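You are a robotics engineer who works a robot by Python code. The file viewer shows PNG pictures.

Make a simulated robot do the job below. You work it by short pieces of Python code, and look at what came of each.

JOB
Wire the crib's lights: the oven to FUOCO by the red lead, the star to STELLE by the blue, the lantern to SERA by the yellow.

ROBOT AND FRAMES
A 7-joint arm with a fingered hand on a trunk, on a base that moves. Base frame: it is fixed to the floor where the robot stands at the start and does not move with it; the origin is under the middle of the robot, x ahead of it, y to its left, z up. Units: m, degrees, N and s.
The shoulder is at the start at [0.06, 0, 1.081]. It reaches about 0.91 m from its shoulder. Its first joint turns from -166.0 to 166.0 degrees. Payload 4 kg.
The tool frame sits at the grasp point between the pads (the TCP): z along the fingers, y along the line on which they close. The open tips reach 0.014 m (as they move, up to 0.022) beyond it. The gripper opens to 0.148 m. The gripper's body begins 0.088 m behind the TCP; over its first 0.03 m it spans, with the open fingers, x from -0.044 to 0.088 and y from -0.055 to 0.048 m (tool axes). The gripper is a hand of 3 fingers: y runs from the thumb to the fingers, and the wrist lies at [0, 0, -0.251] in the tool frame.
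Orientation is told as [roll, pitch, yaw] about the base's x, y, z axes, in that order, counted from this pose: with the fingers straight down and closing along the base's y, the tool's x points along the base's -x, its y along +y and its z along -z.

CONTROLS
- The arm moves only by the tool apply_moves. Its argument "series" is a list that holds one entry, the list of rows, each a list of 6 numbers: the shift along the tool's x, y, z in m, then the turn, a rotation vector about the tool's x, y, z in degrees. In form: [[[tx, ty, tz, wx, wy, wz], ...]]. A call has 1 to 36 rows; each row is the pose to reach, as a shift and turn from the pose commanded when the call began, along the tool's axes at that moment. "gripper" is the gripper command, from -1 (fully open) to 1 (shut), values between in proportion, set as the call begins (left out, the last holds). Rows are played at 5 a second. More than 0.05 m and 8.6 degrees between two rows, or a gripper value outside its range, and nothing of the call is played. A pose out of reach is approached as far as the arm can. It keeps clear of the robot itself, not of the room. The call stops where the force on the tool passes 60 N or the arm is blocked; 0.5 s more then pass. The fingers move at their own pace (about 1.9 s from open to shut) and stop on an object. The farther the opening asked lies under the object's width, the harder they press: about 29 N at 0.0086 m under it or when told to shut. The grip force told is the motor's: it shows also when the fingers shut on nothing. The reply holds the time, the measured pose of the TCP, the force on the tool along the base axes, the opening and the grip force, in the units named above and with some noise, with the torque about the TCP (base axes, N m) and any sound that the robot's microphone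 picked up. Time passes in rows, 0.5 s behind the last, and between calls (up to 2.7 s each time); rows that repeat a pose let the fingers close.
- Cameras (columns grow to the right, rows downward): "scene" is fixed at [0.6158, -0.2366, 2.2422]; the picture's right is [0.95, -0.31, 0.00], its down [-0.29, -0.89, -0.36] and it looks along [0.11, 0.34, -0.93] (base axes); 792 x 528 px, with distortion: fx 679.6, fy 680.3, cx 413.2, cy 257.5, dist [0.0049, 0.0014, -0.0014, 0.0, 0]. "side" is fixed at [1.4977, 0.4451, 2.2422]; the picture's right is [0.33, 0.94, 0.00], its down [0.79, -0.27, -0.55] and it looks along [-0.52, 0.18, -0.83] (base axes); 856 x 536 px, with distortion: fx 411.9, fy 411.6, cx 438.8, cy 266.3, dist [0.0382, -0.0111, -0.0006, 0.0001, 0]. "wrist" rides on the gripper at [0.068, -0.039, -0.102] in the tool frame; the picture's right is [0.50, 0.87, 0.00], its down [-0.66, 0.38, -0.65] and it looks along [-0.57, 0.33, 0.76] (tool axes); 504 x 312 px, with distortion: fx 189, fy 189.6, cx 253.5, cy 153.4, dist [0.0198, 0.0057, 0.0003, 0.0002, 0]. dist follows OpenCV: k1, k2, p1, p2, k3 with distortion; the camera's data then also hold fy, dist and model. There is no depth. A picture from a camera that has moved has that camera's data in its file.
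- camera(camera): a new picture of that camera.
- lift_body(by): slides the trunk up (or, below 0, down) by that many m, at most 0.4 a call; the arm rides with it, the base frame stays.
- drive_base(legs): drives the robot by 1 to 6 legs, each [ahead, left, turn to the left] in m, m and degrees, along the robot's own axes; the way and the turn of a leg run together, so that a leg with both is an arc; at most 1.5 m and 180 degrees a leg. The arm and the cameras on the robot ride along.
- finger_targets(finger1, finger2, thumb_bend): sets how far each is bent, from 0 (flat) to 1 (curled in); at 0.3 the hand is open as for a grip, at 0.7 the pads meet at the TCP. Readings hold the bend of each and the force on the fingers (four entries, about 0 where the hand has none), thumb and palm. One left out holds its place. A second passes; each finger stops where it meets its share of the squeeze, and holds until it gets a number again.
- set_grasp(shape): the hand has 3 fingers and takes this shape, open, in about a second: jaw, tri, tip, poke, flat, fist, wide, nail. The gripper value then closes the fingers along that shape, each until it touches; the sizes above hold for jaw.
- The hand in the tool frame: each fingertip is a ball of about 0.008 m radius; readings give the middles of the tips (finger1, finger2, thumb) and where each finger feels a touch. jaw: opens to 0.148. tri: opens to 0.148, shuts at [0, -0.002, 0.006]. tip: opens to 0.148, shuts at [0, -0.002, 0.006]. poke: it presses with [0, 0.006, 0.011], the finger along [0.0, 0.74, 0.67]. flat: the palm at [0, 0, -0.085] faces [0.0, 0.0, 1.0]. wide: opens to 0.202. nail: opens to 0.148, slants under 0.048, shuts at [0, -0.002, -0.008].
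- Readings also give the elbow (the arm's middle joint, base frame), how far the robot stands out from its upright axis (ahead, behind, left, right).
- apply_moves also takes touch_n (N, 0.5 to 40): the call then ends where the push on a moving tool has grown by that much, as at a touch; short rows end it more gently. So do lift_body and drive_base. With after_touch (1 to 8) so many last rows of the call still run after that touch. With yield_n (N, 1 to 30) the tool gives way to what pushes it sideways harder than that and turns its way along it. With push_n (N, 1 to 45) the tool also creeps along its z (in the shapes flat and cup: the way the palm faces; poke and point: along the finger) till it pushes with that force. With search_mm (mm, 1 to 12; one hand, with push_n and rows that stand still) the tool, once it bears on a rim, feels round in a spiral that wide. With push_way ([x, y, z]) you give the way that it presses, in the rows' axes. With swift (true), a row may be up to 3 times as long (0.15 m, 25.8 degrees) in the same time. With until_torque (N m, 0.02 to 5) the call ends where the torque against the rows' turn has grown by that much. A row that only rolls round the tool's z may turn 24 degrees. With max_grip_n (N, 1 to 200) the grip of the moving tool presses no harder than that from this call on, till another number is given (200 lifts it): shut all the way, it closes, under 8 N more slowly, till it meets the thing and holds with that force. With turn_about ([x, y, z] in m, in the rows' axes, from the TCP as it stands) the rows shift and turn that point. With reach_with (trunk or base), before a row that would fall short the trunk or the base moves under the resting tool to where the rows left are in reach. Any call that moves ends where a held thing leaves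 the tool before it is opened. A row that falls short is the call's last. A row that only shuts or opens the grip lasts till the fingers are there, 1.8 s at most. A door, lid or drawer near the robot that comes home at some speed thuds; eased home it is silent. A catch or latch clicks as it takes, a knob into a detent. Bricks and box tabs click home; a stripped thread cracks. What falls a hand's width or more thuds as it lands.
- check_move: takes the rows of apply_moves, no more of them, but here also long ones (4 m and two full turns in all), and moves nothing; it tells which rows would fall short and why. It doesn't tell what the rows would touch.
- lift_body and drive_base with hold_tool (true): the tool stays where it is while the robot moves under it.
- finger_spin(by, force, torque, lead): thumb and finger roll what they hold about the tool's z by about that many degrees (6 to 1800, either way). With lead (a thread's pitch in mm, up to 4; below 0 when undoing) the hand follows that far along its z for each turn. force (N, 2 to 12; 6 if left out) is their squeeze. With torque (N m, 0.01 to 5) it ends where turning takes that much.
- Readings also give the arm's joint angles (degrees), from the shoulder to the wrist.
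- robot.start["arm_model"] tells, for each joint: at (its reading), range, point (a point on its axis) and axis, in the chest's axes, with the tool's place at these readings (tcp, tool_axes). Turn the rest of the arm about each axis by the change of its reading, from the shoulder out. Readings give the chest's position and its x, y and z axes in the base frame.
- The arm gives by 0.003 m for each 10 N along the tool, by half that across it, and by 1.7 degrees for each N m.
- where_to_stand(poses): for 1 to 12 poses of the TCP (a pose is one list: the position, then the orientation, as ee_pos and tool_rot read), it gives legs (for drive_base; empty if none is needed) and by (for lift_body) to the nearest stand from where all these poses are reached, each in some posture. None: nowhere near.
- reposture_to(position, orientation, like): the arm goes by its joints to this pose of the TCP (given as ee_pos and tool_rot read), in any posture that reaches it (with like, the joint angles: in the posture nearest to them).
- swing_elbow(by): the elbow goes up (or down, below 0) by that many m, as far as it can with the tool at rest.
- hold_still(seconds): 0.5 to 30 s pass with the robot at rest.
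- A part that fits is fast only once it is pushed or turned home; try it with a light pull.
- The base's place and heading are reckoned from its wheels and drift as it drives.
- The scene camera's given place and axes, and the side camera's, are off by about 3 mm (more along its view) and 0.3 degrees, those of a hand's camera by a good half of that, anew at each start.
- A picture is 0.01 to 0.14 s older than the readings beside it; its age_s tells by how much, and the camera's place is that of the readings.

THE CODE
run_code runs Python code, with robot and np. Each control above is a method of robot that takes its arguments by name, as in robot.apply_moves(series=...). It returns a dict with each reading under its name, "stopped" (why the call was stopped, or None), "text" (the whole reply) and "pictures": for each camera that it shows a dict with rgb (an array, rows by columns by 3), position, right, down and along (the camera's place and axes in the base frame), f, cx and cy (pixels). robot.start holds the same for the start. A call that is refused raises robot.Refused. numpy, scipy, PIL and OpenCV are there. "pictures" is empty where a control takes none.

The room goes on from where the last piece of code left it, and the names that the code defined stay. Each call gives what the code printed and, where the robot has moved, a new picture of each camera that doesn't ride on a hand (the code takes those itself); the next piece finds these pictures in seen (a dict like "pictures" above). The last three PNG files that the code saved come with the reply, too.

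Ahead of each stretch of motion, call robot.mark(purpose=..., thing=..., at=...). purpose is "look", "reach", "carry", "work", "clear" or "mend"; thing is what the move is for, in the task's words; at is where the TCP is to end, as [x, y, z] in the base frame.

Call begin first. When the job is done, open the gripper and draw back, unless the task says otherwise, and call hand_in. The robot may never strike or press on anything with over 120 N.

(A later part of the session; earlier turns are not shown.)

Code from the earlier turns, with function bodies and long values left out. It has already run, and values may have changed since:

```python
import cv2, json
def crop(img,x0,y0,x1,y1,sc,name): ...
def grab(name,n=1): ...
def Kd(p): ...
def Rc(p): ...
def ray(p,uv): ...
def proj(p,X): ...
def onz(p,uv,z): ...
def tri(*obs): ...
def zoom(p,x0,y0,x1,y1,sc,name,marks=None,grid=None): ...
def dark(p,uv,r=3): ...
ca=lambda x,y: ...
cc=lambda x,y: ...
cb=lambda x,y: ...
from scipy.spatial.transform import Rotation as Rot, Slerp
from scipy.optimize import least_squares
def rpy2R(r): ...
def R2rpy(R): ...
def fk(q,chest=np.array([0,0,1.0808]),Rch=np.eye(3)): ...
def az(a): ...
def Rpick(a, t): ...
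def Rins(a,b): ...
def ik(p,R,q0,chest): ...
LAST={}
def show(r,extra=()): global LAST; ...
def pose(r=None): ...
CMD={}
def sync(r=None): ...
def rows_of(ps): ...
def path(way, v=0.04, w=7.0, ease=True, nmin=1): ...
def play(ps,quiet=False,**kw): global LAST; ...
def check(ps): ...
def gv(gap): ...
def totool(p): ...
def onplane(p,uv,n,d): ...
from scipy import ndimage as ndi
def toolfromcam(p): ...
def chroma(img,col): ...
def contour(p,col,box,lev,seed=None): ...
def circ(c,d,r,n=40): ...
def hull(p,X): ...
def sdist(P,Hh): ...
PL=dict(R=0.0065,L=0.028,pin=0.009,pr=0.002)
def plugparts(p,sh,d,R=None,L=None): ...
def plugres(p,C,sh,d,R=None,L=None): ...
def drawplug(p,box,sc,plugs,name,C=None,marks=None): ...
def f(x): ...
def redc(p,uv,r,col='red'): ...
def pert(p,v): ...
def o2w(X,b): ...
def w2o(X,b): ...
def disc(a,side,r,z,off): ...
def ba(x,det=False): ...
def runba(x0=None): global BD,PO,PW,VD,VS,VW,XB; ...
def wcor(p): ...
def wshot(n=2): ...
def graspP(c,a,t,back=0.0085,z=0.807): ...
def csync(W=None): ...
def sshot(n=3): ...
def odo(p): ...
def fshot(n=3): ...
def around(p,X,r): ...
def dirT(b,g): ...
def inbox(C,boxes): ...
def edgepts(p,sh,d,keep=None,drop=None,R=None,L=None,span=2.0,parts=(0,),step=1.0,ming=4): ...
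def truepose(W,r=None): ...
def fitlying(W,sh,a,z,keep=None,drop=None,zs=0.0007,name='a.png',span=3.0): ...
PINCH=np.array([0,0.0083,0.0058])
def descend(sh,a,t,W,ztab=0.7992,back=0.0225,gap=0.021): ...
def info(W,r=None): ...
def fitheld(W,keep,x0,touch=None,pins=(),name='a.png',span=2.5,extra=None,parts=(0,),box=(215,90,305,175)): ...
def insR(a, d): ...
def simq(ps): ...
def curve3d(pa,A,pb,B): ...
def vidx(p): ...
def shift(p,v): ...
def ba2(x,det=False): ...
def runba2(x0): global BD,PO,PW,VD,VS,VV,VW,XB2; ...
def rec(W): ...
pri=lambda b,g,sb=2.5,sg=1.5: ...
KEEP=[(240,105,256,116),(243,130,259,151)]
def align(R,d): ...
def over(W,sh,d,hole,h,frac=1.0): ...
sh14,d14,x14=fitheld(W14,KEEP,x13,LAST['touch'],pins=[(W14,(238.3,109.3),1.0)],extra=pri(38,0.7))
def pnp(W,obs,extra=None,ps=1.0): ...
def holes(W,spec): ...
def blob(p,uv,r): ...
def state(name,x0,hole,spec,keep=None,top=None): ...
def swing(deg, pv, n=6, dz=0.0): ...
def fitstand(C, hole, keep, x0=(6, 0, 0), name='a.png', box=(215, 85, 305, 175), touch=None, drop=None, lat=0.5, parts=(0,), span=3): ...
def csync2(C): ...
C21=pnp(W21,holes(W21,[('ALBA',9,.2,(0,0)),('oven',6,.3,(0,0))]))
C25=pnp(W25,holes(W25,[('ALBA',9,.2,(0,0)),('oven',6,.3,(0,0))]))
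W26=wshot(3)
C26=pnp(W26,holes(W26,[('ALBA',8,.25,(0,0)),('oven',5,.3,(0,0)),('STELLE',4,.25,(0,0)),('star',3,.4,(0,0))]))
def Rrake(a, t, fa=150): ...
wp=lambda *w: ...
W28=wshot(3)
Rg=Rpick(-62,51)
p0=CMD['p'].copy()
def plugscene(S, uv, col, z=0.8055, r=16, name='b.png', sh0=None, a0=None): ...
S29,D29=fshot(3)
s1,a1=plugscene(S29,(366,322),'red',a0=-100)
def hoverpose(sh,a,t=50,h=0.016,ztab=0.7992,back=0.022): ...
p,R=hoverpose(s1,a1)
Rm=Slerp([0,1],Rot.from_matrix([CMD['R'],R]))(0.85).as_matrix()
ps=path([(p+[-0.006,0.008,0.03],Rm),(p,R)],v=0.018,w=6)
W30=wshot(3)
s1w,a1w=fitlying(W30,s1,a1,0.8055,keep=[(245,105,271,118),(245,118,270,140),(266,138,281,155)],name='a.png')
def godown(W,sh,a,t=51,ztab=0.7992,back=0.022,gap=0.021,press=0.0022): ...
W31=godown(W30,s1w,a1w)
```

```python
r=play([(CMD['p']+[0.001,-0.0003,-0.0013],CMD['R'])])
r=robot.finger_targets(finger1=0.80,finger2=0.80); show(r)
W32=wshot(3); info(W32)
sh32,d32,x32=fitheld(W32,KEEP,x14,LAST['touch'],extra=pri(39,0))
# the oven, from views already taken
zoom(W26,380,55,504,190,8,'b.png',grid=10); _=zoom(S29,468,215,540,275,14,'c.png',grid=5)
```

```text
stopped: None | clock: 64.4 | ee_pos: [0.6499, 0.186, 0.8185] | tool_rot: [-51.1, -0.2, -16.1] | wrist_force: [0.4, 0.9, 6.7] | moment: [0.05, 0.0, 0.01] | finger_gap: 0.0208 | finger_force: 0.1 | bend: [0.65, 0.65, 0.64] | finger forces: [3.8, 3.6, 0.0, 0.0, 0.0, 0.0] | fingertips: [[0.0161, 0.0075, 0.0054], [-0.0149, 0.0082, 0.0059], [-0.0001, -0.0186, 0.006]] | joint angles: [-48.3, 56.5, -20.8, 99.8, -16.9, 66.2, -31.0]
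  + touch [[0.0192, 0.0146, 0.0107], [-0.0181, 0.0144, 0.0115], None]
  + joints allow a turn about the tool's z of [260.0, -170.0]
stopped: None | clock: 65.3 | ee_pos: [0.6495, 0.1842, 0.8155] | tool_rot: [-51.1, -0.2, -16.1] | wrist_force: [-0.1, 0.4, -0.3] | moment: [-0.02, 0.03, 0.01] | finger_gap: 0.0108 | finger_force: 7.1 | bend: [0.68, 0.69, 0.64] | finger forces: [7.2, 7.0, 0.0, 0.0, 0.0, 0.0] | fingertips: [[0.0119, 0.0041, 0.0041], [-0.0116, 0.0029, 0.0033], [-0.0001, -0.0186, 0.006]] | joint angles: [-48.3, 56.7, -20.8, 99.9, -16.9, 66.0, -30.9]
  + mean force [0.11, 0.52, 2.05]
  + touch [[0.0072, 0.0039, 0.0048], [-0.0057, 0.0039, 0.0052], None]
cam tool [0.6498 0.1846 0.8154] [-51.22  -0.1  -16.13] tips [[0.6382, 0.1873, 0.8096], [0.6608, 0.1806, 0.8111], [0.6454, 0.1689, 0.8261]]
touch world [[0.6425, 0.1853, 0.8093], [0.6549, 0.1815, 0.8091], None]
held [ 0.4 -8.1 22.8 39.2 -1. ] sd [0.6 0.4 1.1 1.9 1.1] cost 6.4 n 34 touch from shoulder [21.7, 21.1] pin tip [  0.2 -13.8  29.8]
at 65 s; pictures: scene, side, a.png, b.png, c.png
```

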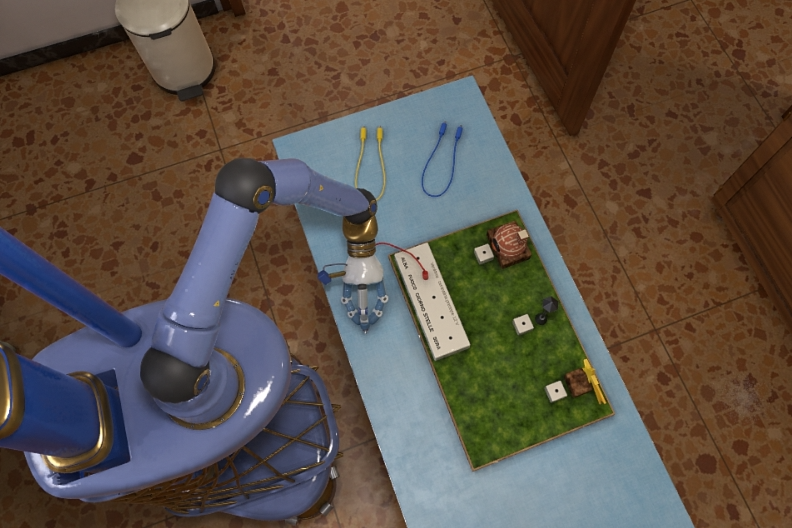

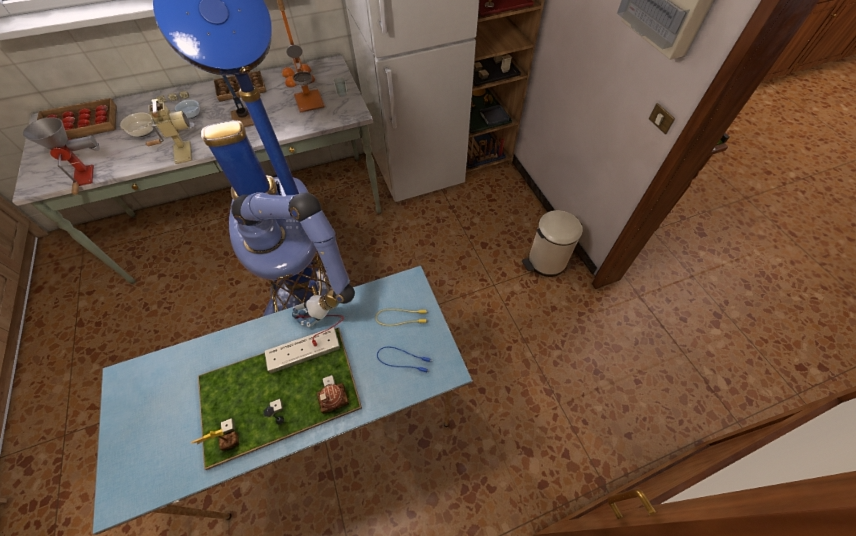

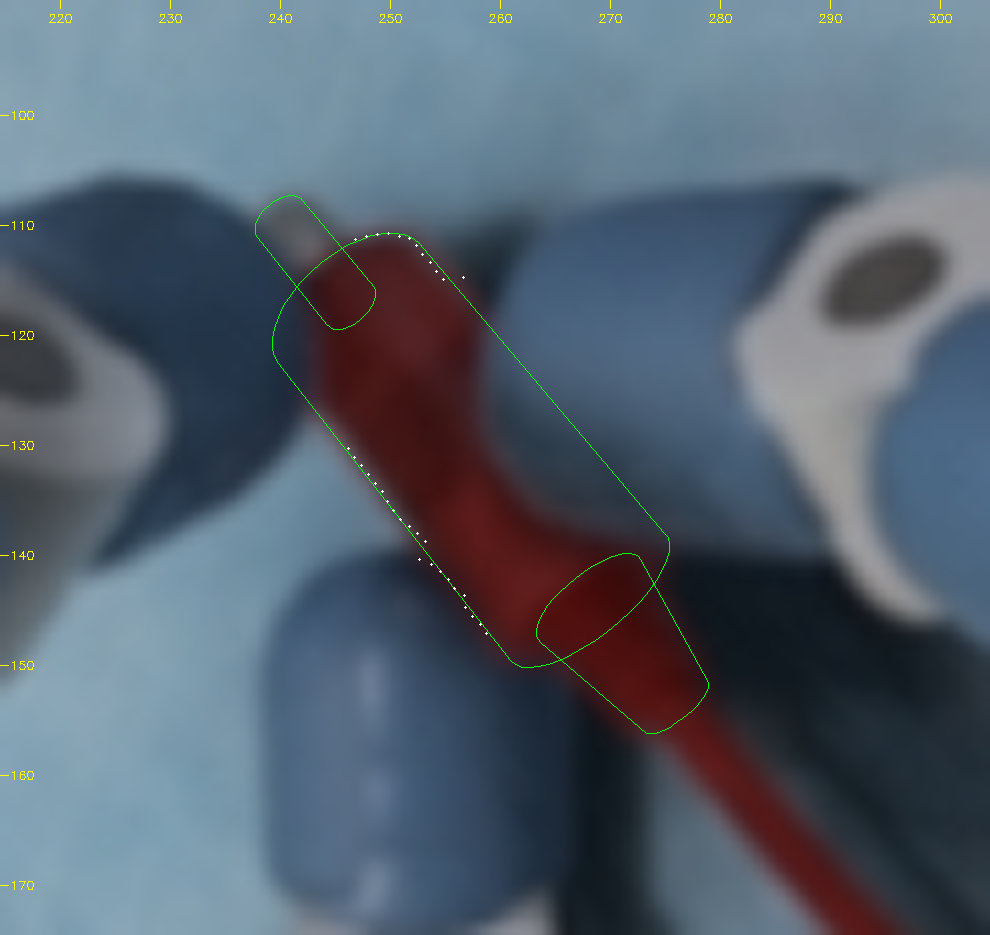

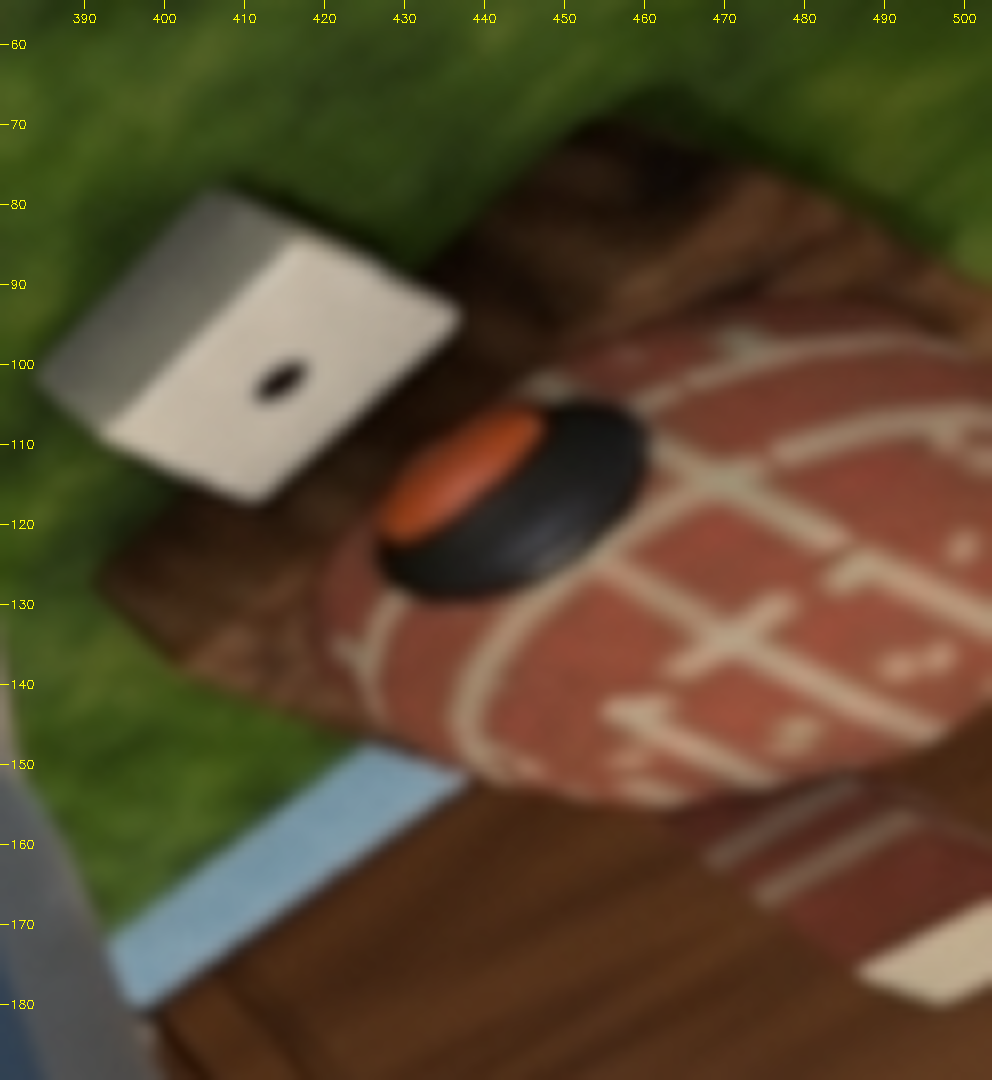

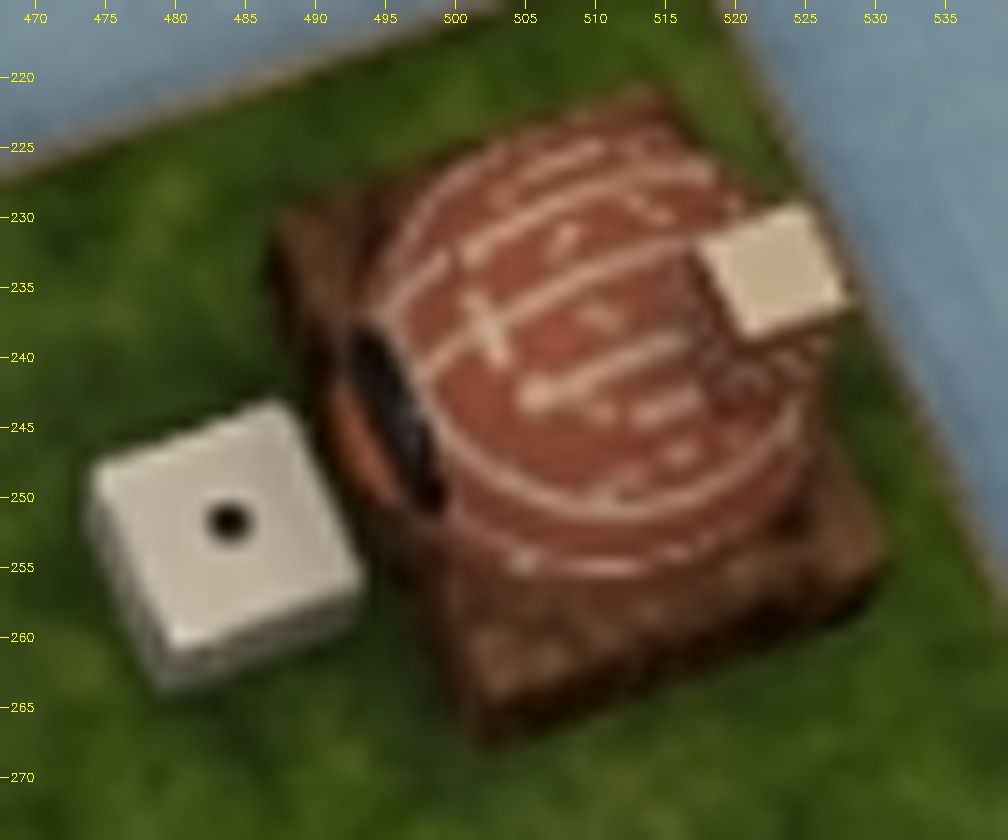

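```python
print('oven glow',tri((S29,(493.6,246)),(C26,(437,114)))[0].round(3),'mouth',tri((S29,(496,244.5)),(C26,(447,119)))[0].round(3),'dome',tri((S29,(510,240)),(C26,(472,124)))[0].round(3))
def carry(hole,a,sh,d,via,h=0.02,fr=None,v=0.022,w=6.5,thing=''):
    Ri=insR(a,d); pi=PO[hole]+[0,0,h]-Ri@(sh+d*PL['pin'])
    Rm=Slerp([0,1],Rot.from_matrix([CMD['R'],Ri]))(fr).as_matrix()
    robot.mark(purpose='carry',thing=thing,at=[float(x) for x in pi-[0,0,h+0.004]])
    return path([(np.array(p),R) for p,R in zip(via,Rm)]+[(pi,Ri)],v=v,w=w)
csync(W32)
ps=carry('oven',182,sh32,d32,[CMD['p']+[0.002,0.004,0.045],(0.72,0.235,0.96),(0.84,0.26,0.99),(0.915,0.245,0.94)],fr=[0.03,0.4,0.8,0.97],thing='red lead, second plug to the oven'); print(len(ps),simq(ps)); check(ps)
r=play(ps)
W33=wshot(4); S33,D33=fshot(2); tips=info(W33)
zoom(W33,0,0,504,312,3,'b.png',marks=proj(W33,[PO[k] for k in('oven','lantern','star','FUOCO','GIORNO','STELLE','SERA')]),grid=20)
sh33,d33,x33=fitheld(W33,KEEP,x32,LAST['touch'],extra=pri(39,0))
```

```text
oven glow [0.966 0.244 0.852] mouth [0.971 0.243 0.861] dome [1.005 0.248 0.859]
26 (array([-23.,  42., -13.,  99.,  20.,   1.,  -5.]), np.float64(0.0))
every row is in reach
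fingertips at the last pose, as now bent (base frame): [[0.942, 0.255, 0.891], [0.942, 0.232, 0.889], [0.926, 0.243, 0.874]]
stopped: None | clock: 70.8 | ee_pos: [0.9366, 0.2433, 0.8903] | tool_rot: [39.3, 0.9, -87.6] | wrist_force: [0.3, -0.7, 0.1] | moment: [-0.03, 0.02, 0.01] | finger_gap: 0.0109 | finger_force: 6.7 | bend: [0.68, 0.69, 0.64] | finger forces: [6.7, 6.6, 0.1, 0.0, 0.0, 0.0] | fingertips: [[0.0119, 0.0041, 0.0041], [-0.0119, 0.0039, 0.0035], [-0.0001, -0.0186, 0.006]] | joint angles: [-22.7, 41.9, -12.5, 99.5, 17.7, 0.7, -3.3]
  + touch [[0.0072, 0.0045, 0.005], [-0.0061, 0.0041, 0.0052], None]
  + joints allow a turn about the tool's z of [240.0, -270.0]
cam tool [0.9361 0.2431 0.8894] [ 39.32   1.07 -87.55] tips [[0.9413, 0.2553, 0.889], [0.9418, 0.2315, 0.8889], [0.9255, 0.2429, 0.8729]]
touch world [[0.9424, 0.2506, 0.8885], [0.9428, 0.2373, 0.8878], None]
held [ 0.1 -7.9 22.9 39.8 -1.4] sd [0.6 0.4 1.2 2.1 1.3] cost 6.1 n 31 touch from shoulder [21.9, 21.1] pin tip [ -0.1 -13.7  29.8]
at 71 s; pictures: scene, side, b.png, a.png
```

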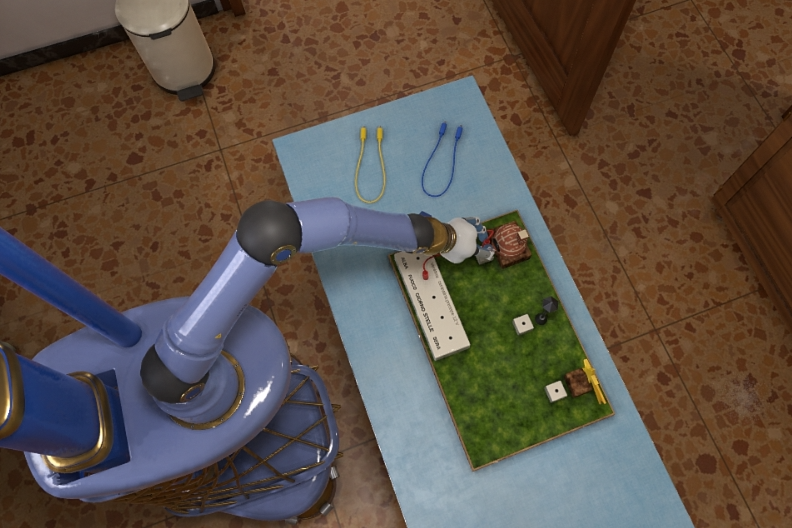

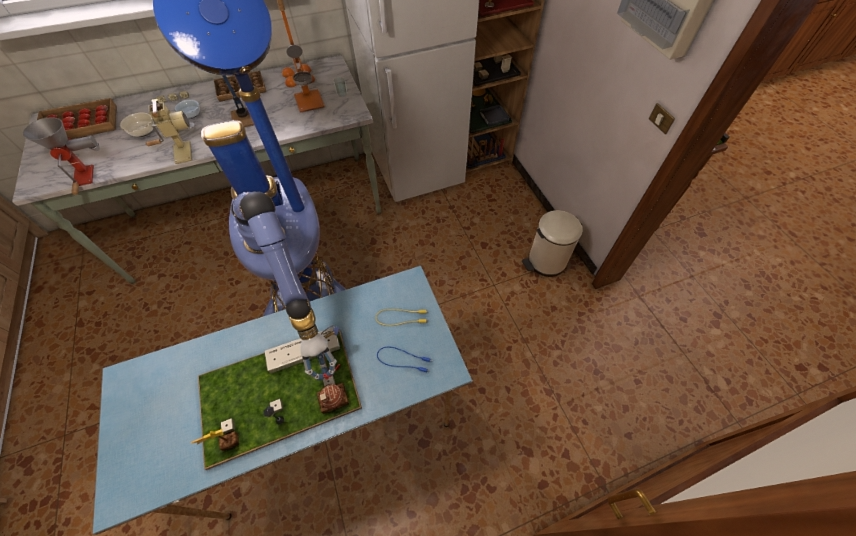

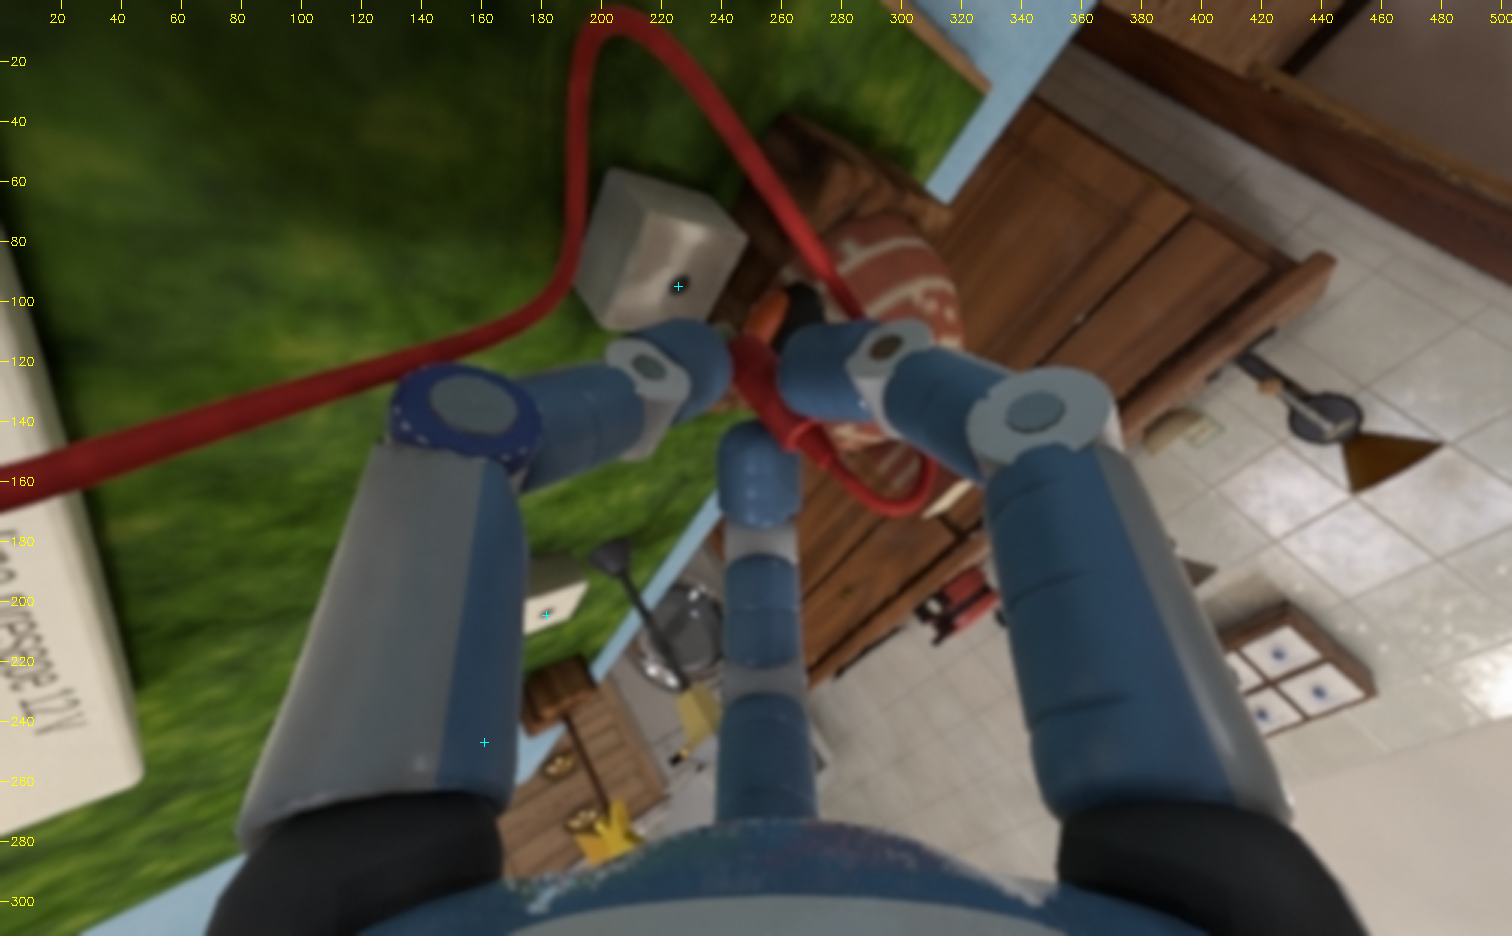

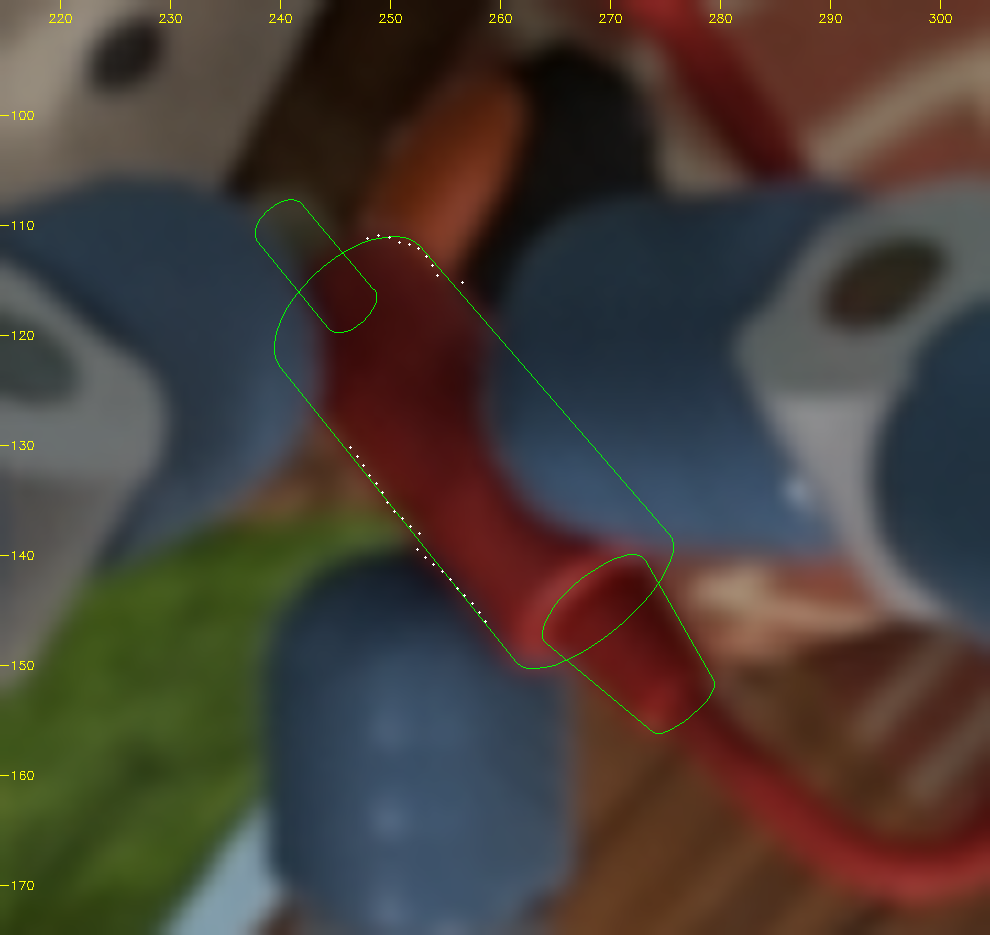

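```python
YAWB=np.degrees(np.arctan2(*(PO['ALBA']-PO['SERA'])[[1,0]]))-90; EX,EY=az(YAWB),az(YAWB+90); print(YAWB)
BL=np.array([-0.018,0.013,-0.0155,0.0155])
def blockc(n,b=None):
    b=BL if b is None else b; return np.array([PO[n]+EX*u+EY*v for u,v in[(b[0],b[2]),(b[1],b[2]),(b[1],b[3]),(b[0],b[3])]])
def segedges(p,A,B,span=2.5,rng=(0.15,0.85),drop=None):
    a,b=proj(p,[A,B]); n=int(np.linalg.norm(b-a)*(rng[1]-rng[0])/1.5)+1; P=proj(p,A+np.outer(np.linspace(*rng,n),B-A)); N=np.array([(b-a)[1],-(b-a)[0]]);N/=np.linalg.norm(N)
    img=p['rgb'].astype(float); o=np.arange(-span-.5,span+.51,.1); out=[]
    for a in P:
        if not(9<a[0]<494 and 9<a[1]<302): continue
        if drop and any(x0<=a[0]<=x1 and y0<=a[1]<=y1 for x0,y0,x1,y1 in drop): continue
        xy=a+o[:,None]*N; x0,y0=(a-8).astype(int); sub=img[y0:y0+18,x0:x0+18]
        pr=np.stack([ndi.map_coordinates(sub[...,c],[xy[:,1]-y0,xy[:,0]-x0],order=3,mode='nearest') for c in range(3)],1)
        g=np.linalg.norm(pr[10:]-pr[:-10],axis=1); i=g.argmax()
        if 0<i<len(g)-1 and g[i]>6: out.append(a+o[i+5]*N)
    return np.array(out).reshape(-1,2)
def segres(p,A,B,E):
    a,b=proj(p,[A,B]); m=proj(p,[(A+B)/2])[0]; N=np.array([(b-a)[1],-(b-a)[0]]);N/=np.linalg.norm(N); return (E-m)@N
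C33=pnp(W33,holes(W33,[('oven',6,.2,(0,0)),('lantern',3,.4,(0,0))]))
for C,drop in[(C25,None),(C21,None),(C26,None),(C33,[(200,105,250,130)])]:
    b=BL.copy()
    for it in range(2):
        K=blockc('oven',b); Es=[segedges(C,K[i],K[(i+1)%4],3 if it==0 else 1.5,drop=drop) for i in range(4)]
        q=least_squares(lambda x:np.r_[np.concatenate([segres(C,blockc('oven',x/1000)[i],blockc('oven',x/1000)[(i+1)%4],Es[i]) for i in range(4)]),(x-BL*1000)*.01],b*1000,loss='soft_l1',f_scale=.3); b=q.x/1000
    print((b*1000).round(1),[len(e) for e in Es],np.std(q.fun).round(2))
pin=C33['tp']+C33['tR']@(sh33+d33*.009); print('pin-hole',((pin-PO['oven'])*1000).round(1),(C33['tR']@d33).round(3))
_=zoom(W33,180,45,260,125,11,'a.png',marks=np.vstack(Es+[proj(C33,blockc('oven',b))]))
```

```text
2.5683638563276503
pnp [-0.65 -0.06  0.2  -0.06  0.    0.02] sd [0.54 0.35 0.55] cost 1.2
[-18.4  15.8 -16.4  17.1] [20, 26, 23, 24] 0.09
[-18.4  15.8 -16.4  17.1] [19, 25, 23, 23] 0.1
[-18.5  16.  -16.9  17.7] [11, 17, 11, 18] 0.13
[-18.6  15.4 -19.3  17.6] [0, 16, 15, 20] 0.21
pin-hole [-1.1  1.6 20.8] [-0.009 -0.007 -1.   ]
at 71 s; pictures: a.png
```

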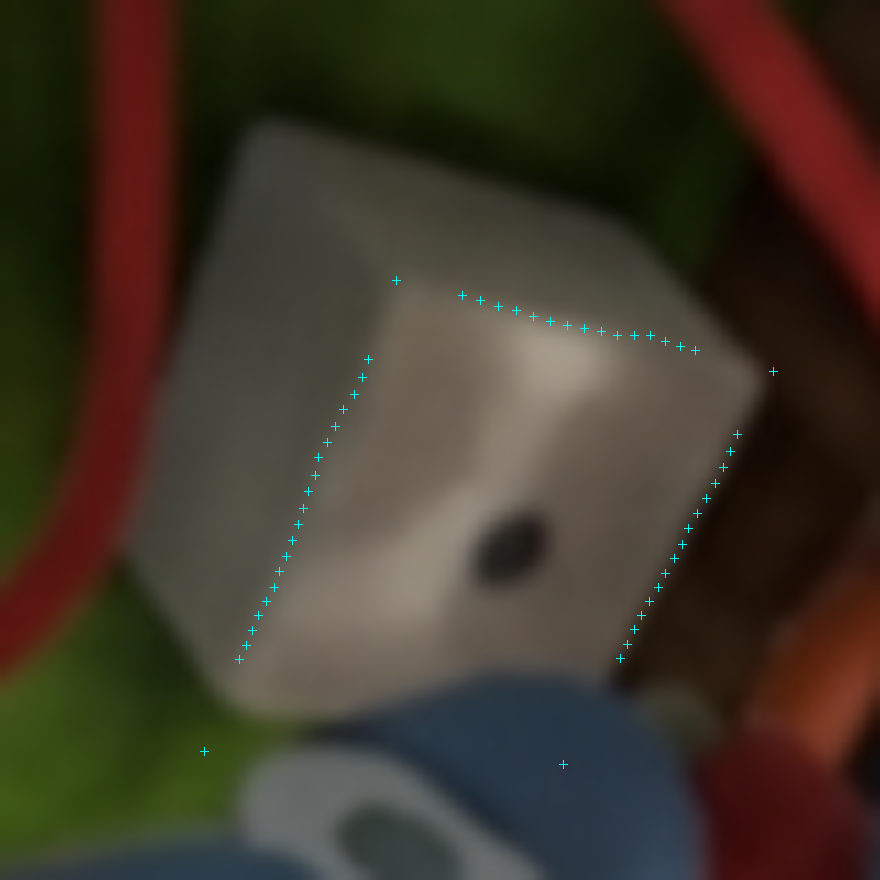

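```python
BLo=b.copy()
def pnpblock(W,n,b,obs=(),sides=(1,2,3),drop=None):
    K=blockc(n,b); C=W
    for it in range(2):
        Es={i:segedges(C,K[i],K[(i+1)%4],3 if it==0 else 1.5,drop=drop) for i in sides}
        ex=lambda c:np.concatenate([np.clip(segres(c,K[i],K[(i+1)%4],Es[i]),-4,4)/.25/np.sqrt(max(1,len(Es[i])/3)) for i in sides])
        C=pnp(W,list(obs),ex)
    return C,np.vstack(list(Es.values()))
def over2(C,sh,d,hole,h,frac=0.8):
    csync2(C); R=align(C['tR'],d); R=Slerp([0,1],Rot.from_matrix([C['tR'],R]))(frac).as_matrix()
    return PO[hole]+[0,0,h]-R@(sh+d*PL['pin']),R
shm,dm=(sh32+sh33)/2,dirT((x32[3]+x33[3])/2,(x32[4]+x33[4])/2)
p,R=over2(C33,shm,dm,'oven',0.004)
r=play(path([(p,R)],v=0.006,w=1.5))
W34=wshot(4); info(W34)
sh34,d34,x34=fitheld(W34,KEEP,x33,LAST['touch'],extra=pri(39,0))
C34,E=pnpblock(W34,'oven',BLo,holes(W34,[('lantern',3,.5,(0,0))]),drop=[(195,103,300,140)])
pin=C34['tp']+C34['tR']@(sh34+d34*.009); print('pin-hole',((pin-PO['oven'])*1000).round(1),(C34['tR']@d34).round(3))
zoom(W34,185,55,275,135,11,'b.png',marks=np.vstack([E,proj(C34,[PO['oven'],pin])])); _=zoom(W34,0,0,504,312,2,'c.png')
```

```text
stopped: None | clock: 72.2 | ee_pos: [0.9376, 0.2423, 0.8735] | tool_rot: [39.3, 1.0, -87.6] | wrist_force: [-0.1, -0.6, 0.0] | moment: [0.0, -0.05, 0.0] | finger_gap: 0.0109 | finger_force: 7.0 | bend: [0.68, 0.69, 0.64] | finger forces: [6.7, 6.6, 0.0, 0.0, 0.1, 0.1] | fingertips: [[0.0119, 0.0041, 0.0041], [-0.0119, 0.0039, 0.0035], [-0.0001, -0.0186, 0.006]] | joint angles: [-21.2, 43.9, -10.8, 99.3, 17.4, -1.4, -3.5]
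  + touch [[0.007, 0.0043, 0.0049], [-0.0057, 0.0036, 0.0049], None]
  + joints allow a turn about the tool's z of [300.0, -320.0]
cam tool [0.9373 0.2413 0.8721] [ 39.32   1.04 -87.48] tips [[0.9426, 0.2535, 0.8717], [0.9431, 0.2297, 0.8716], [0.9267, 0.2411, 0.8557]]
touch world [[0.9434, 0.2486, 0.8711], [0.9435, 0.2359, 0.8705], None]
held [ 1.8 -8.9 20.7 40.9  0.3] sd [0.8 0.6 1.7 2.2 1.1] cost 10.8 n 33 touch from shoulder [20.6, 20.2] pin tip [  1.9 -14.8  27.5]
pnp [-0.36 -0.09 -0.33 -0.03 -0.01 -0.05] sd [0.43 0.26 0.45] cost 18.8
pnp [-0.37 -0.   -0.29 -0.03  0.   -0.03] sd [0.43 0.26 0.45] cost 8.8
pin-hole [-2.   1.6  4.1] [-0.028  0.021 -0.999]
at 72 s; pictures: scene, side, a.png, b.png, c.png
```

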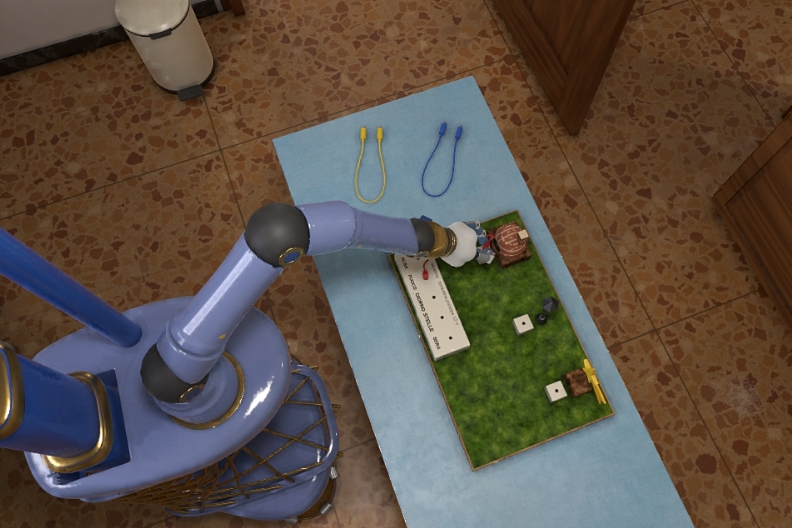

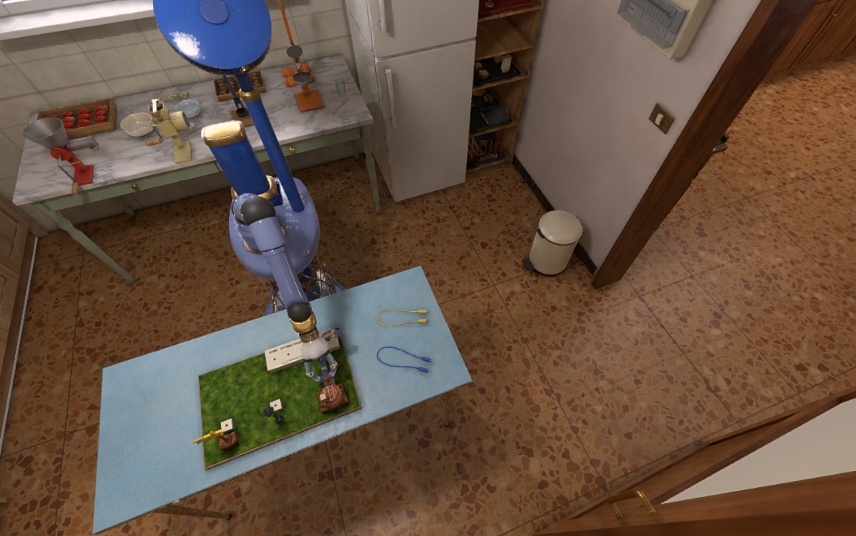

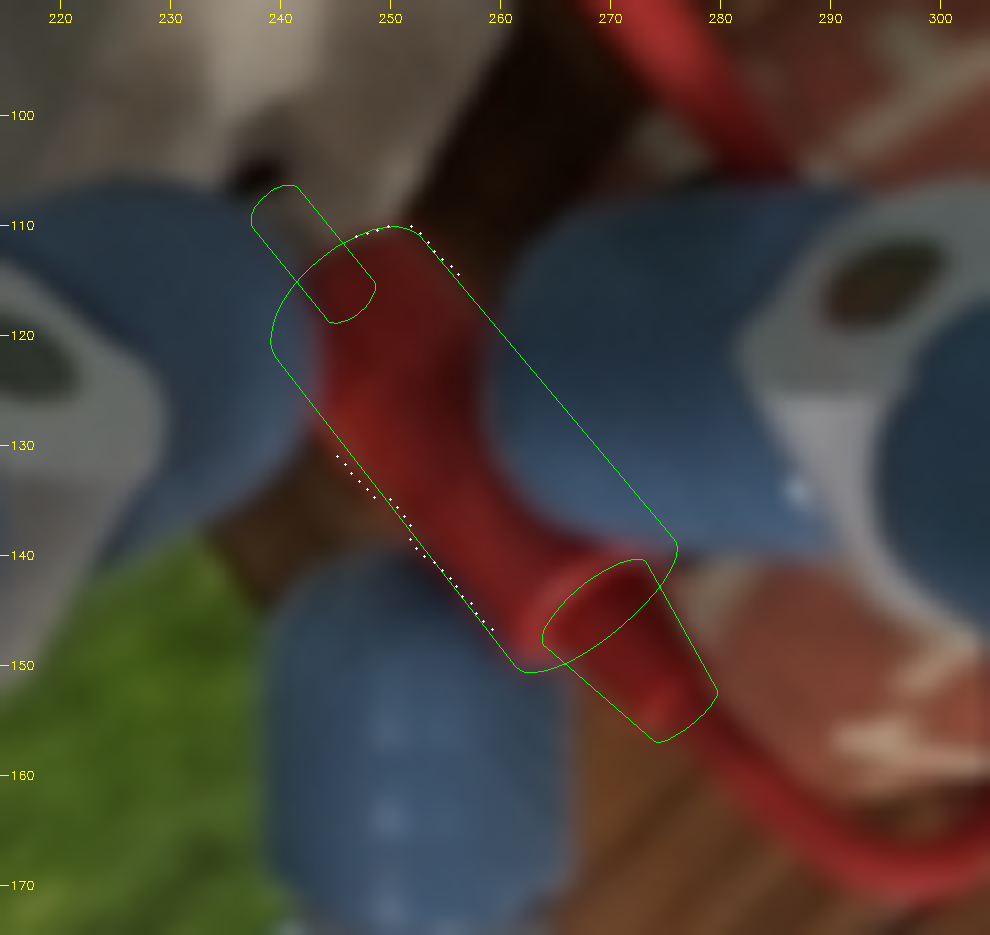

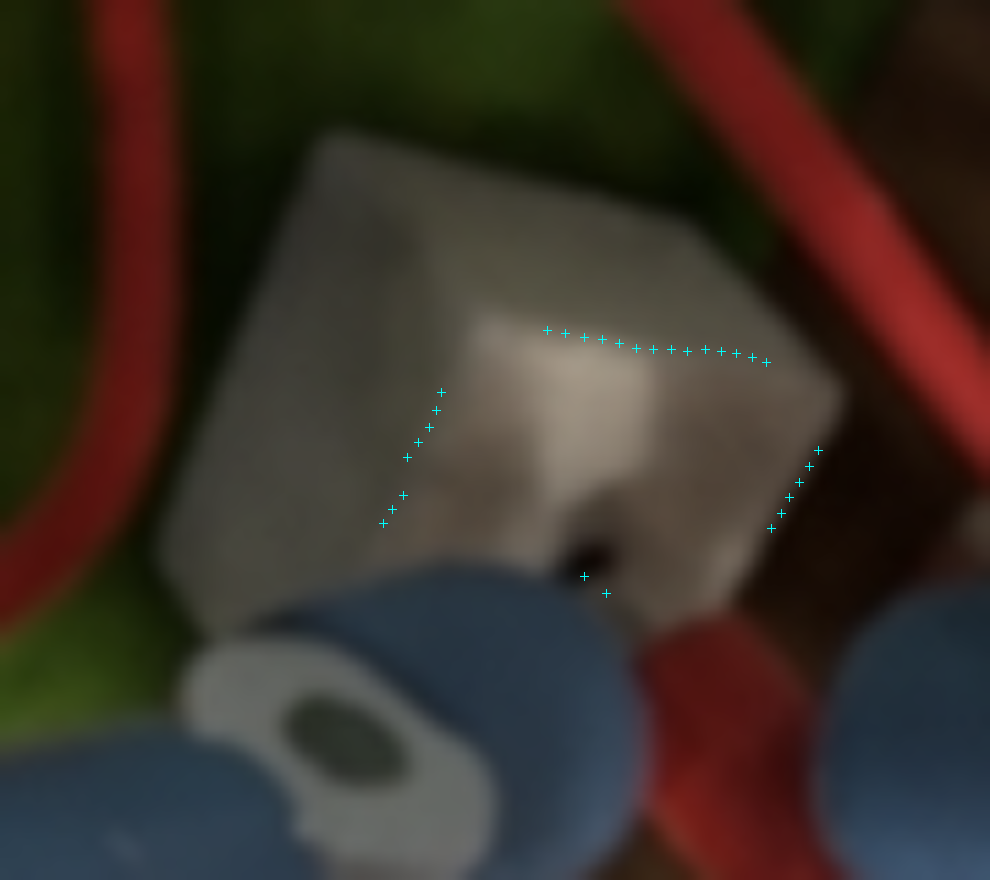

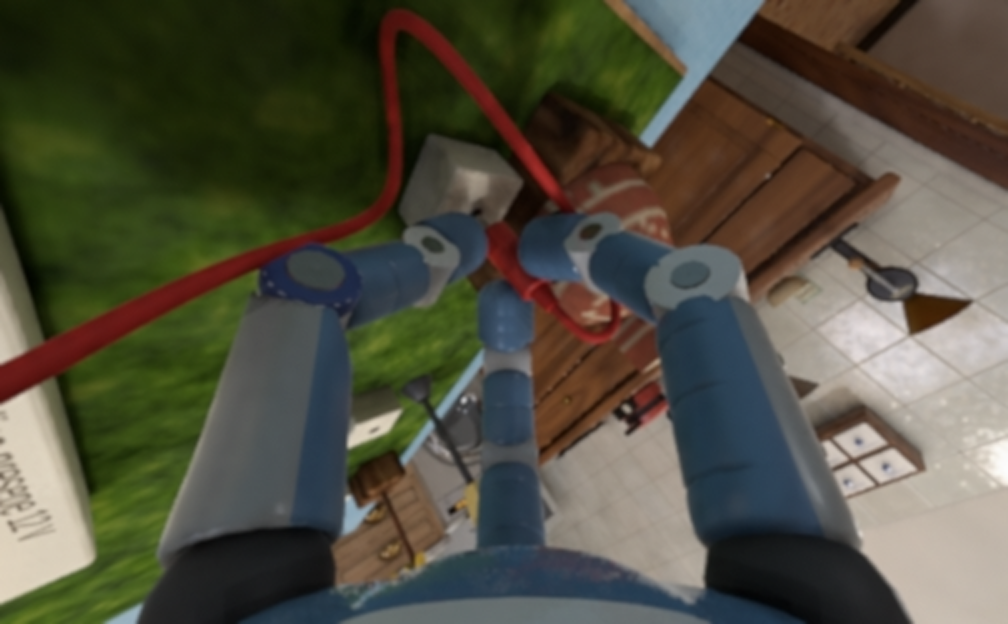

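```python
pinT=0.8*(shm+dm*.009)+0.2*(sh34+d34*.009); e=C34['tp']+C34['tR']@pinT-PO['oven']; print('pin-hole',(e*1000).round(1))
def enter(W,e,depth,thing):
    robot.mark(purpose='work',thing=thing,at=[float(v) for v in W['tp']-e-[0,0,0.005]])
    csync(W); p0=CMD['p']-[e[0],e[1],0]; zt=e[2]+depth
    zs=list(np.linspace(0.0008,zt,int(np.ceil(zt/0.0014))+1))
    return play([(p0-[0,0,z],CMD['R']) for z in zs+[zt,zt]],touch_n=11)
r=enter(W34,e,0.0085,'red lead, second plug into the oven socket')
W35=wshot(4); info(W35)
C35,E=pnpblock(W35,'oven',BLo,holes(W35,[('lantern',3,.5,(0,0))]),drop=[(195,103,300,140)]); print('tool moved',((C35['tp']-C34['tp'])*1000).round(1))
s_,d_,xs=fitstand(C35,'oven',[(238,105,260,122),(243,130,266,155)],(5.5,2,0),touch=LAST.get('touch'))
```

```text
pin-hole [-0.1  0.3  3.2]
stopped: None | clock: 74.9 | ee_pos: [0.9376, 0.2407, 0.8658] | tool_rot: [39.5, 1.0, -87.6] | wrist_force: [0.4, -0.4, 5.2] | moment: [-0.02, -0.02, 0.0] | finger_gap: 0.012 | finger_force: 7.4 | bend: [0.68, 0.69, 0.64] | finger forces: [8.0, 8.1, 0.0, 0.0, 0.1, 0.0] | fingertips: [[0.012, 0.0059, 0.004], [-0.0115, 0.0052, 0.0041], [-0.0001, -0.0186, 0.006]] | joint angles: [-20.6, 44.9, -10.1, 99.2, 17.2, -2.6, -3.5]
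  + mean force [-0.48, -0.26, 5.73]
  + touch [[0.0072, 0.0061, 0.005], [-0.0067, 0.006, 0.0042], None]
  + joints allow a turn about the tool's z of [300.0, -320.0]
cam tool [0.9362 0.242  0.8644] [ 39.58   1.02 -87.55] tips [[0.9428, 0.2543, 0.8653], [0.9433, 0.2308, 0.8644], [0.9257, 0.2417, 0.848]]
touch world [[0.9438, 0.2495, 0.8646], [0.9438, 0.2356, 0.8649], None]
pnp [ 0.5  -0.24  0.11 -0.04  0.04  0.02] sd [0.48 0.28 0.48] cost 77.0
pnp [ 1.46 -0.17  0.02 -0.04  0.07 -0.03] sd [0.49 0.28 0.47] cost 19.8
tool moved [ 0.6  0.5 -7.4]
standing: gap mm, lean x,y deg, side [ 6.9  1.   2.8 -0.   0.4] sd [0.6 2.7 1.7 0.5 0.3] cost 11.9 46
 touch over shoulder [20.9, 20.5]
at 75 s; pictures: scene, side, a.png
```

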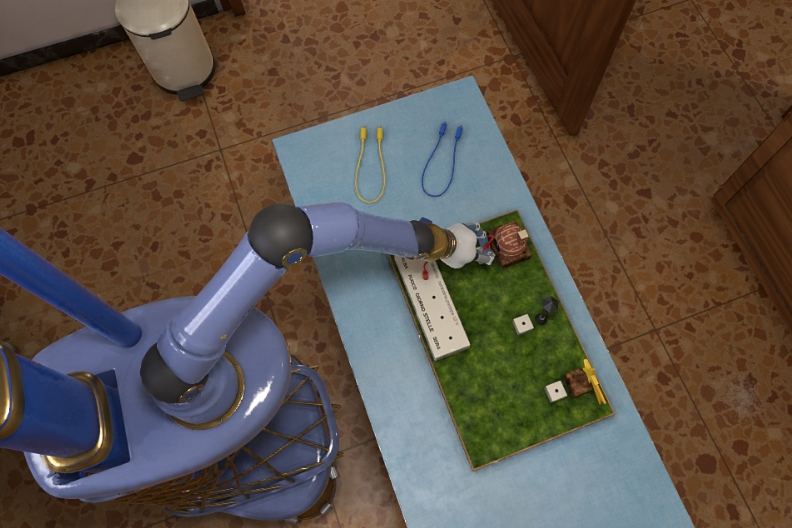

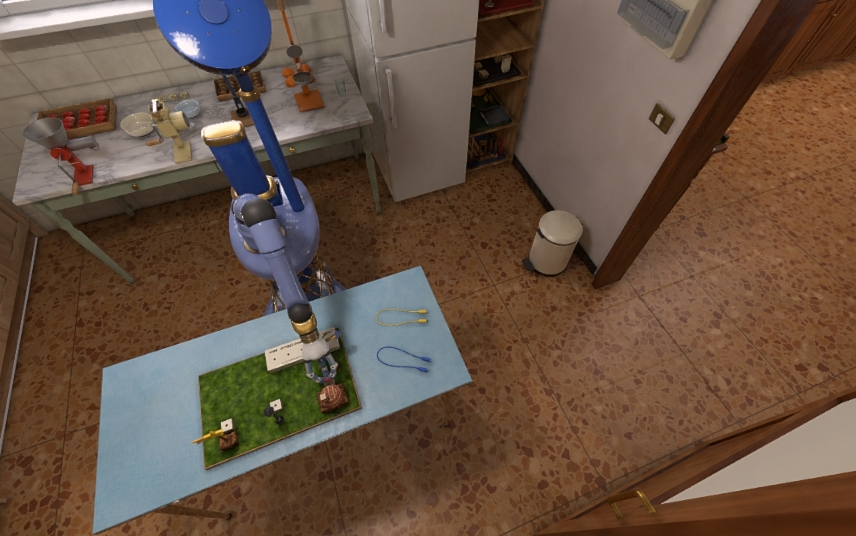

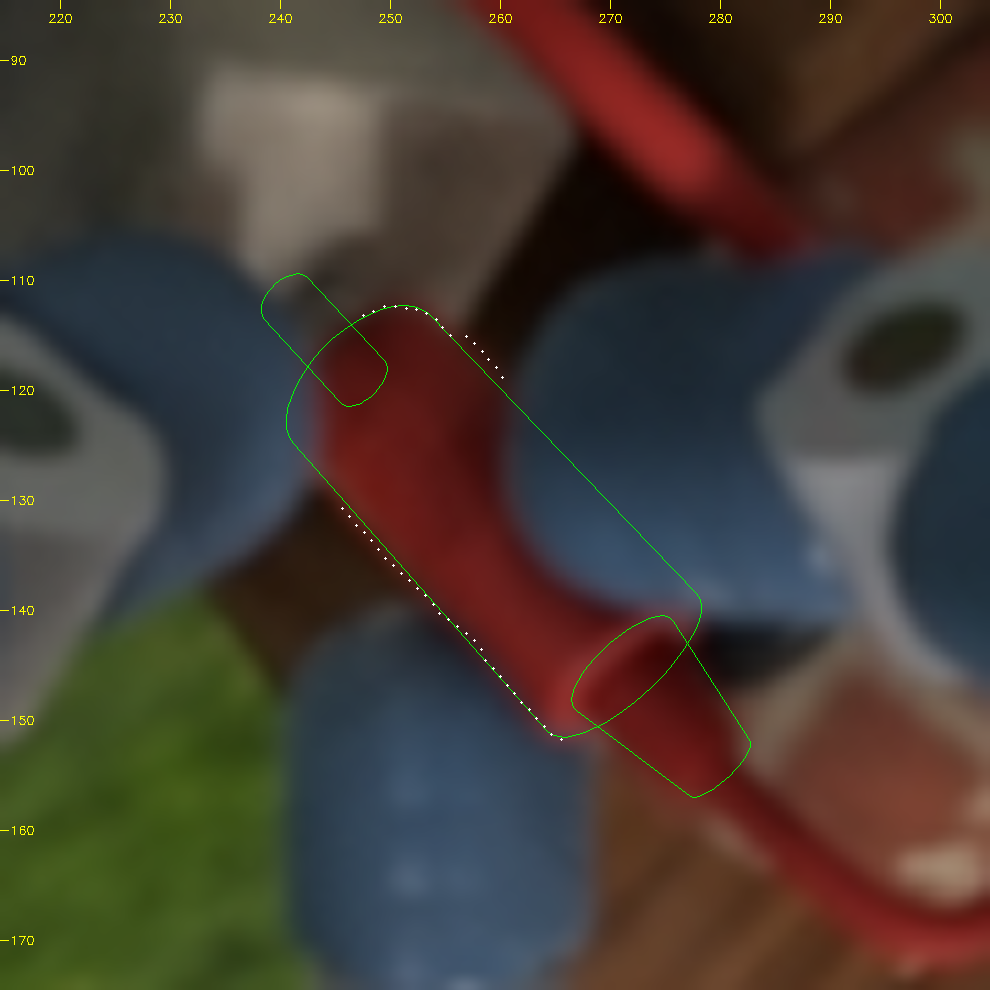

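```python
pv=np.mean(LAST['touch'][:2],0)*0.5+np.mean(LAST['fingertips'][:2],0)*0.5; pv[0]=0; print(pv)
csync(W35)
r=play(swing(31,pv,8,-0.0005))
W36=wshot(4); info(W36)
zoom(W36,100,0,420,220,4,'b.png',marks=proj(W36,blockc('oven',BLo)),grid=20)
s_,d_,xs=fitstand(W36,'oven',[(243,108,259,141),(253,143,268,158),(270,142,282,152)],(6,2,0),touch=LAST.get('touch'),lat=1.0)
```

```text
[0.       0.0058   0.004325]
stopped: None | clock: 76.9 | ee_pos: [0.939, 0.2406, 0.8681] | tool_rot: [8.8, 1.2, -88.0] | wrist_force: [0.4, -0.4, 3.8] | moment: [0.04, -0.06, 0.05] | finger_gap: 0.0121 | finger_force: 6.3 | bend: [0.68, 0.69, 0.64] | finger forces: [6.8, 6.6, 0.1, 0.0, 0.1, 0.0] | fingertips: [[0.012, 0.0046, 0.004], [-0.0115, 0.0052, 0.0041], [-0.0001, -0.0186, 0.006]] | joint angles: [-18.7, 57.6, -16.1, 61.4, 16.6, 54.1, 0.3]
  + touch [[0.007, 0.0068, 0.0044], [-0.0044, 0.0064, 0.0046], None]
  + joints allow a turn about the tool's z of [190.0, -200.0]
cam tool [0.9385 0.2416 0.8673] [  8.74   1.26 -87.82] tips [[0.9432, 0.2539, 0.8643], [0.9447, 0.2304, 0.8638], [0.9211, 0.241, 0.8585]]
touch world [[0.9456, 0.2489, 0.8641], [0.9457, 0.2376, 0.8636], None]
standing: gap mm, lean x,y deg, side [5.2 2.2 0.5 0.8 1. ] sd [0.9 1.3 1.3 0.5 0.6] cost 5.4 39
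 touch over shoulder [21.9, 21.3]
at 77 s; pictures: scene, side, b.png, a.png
```

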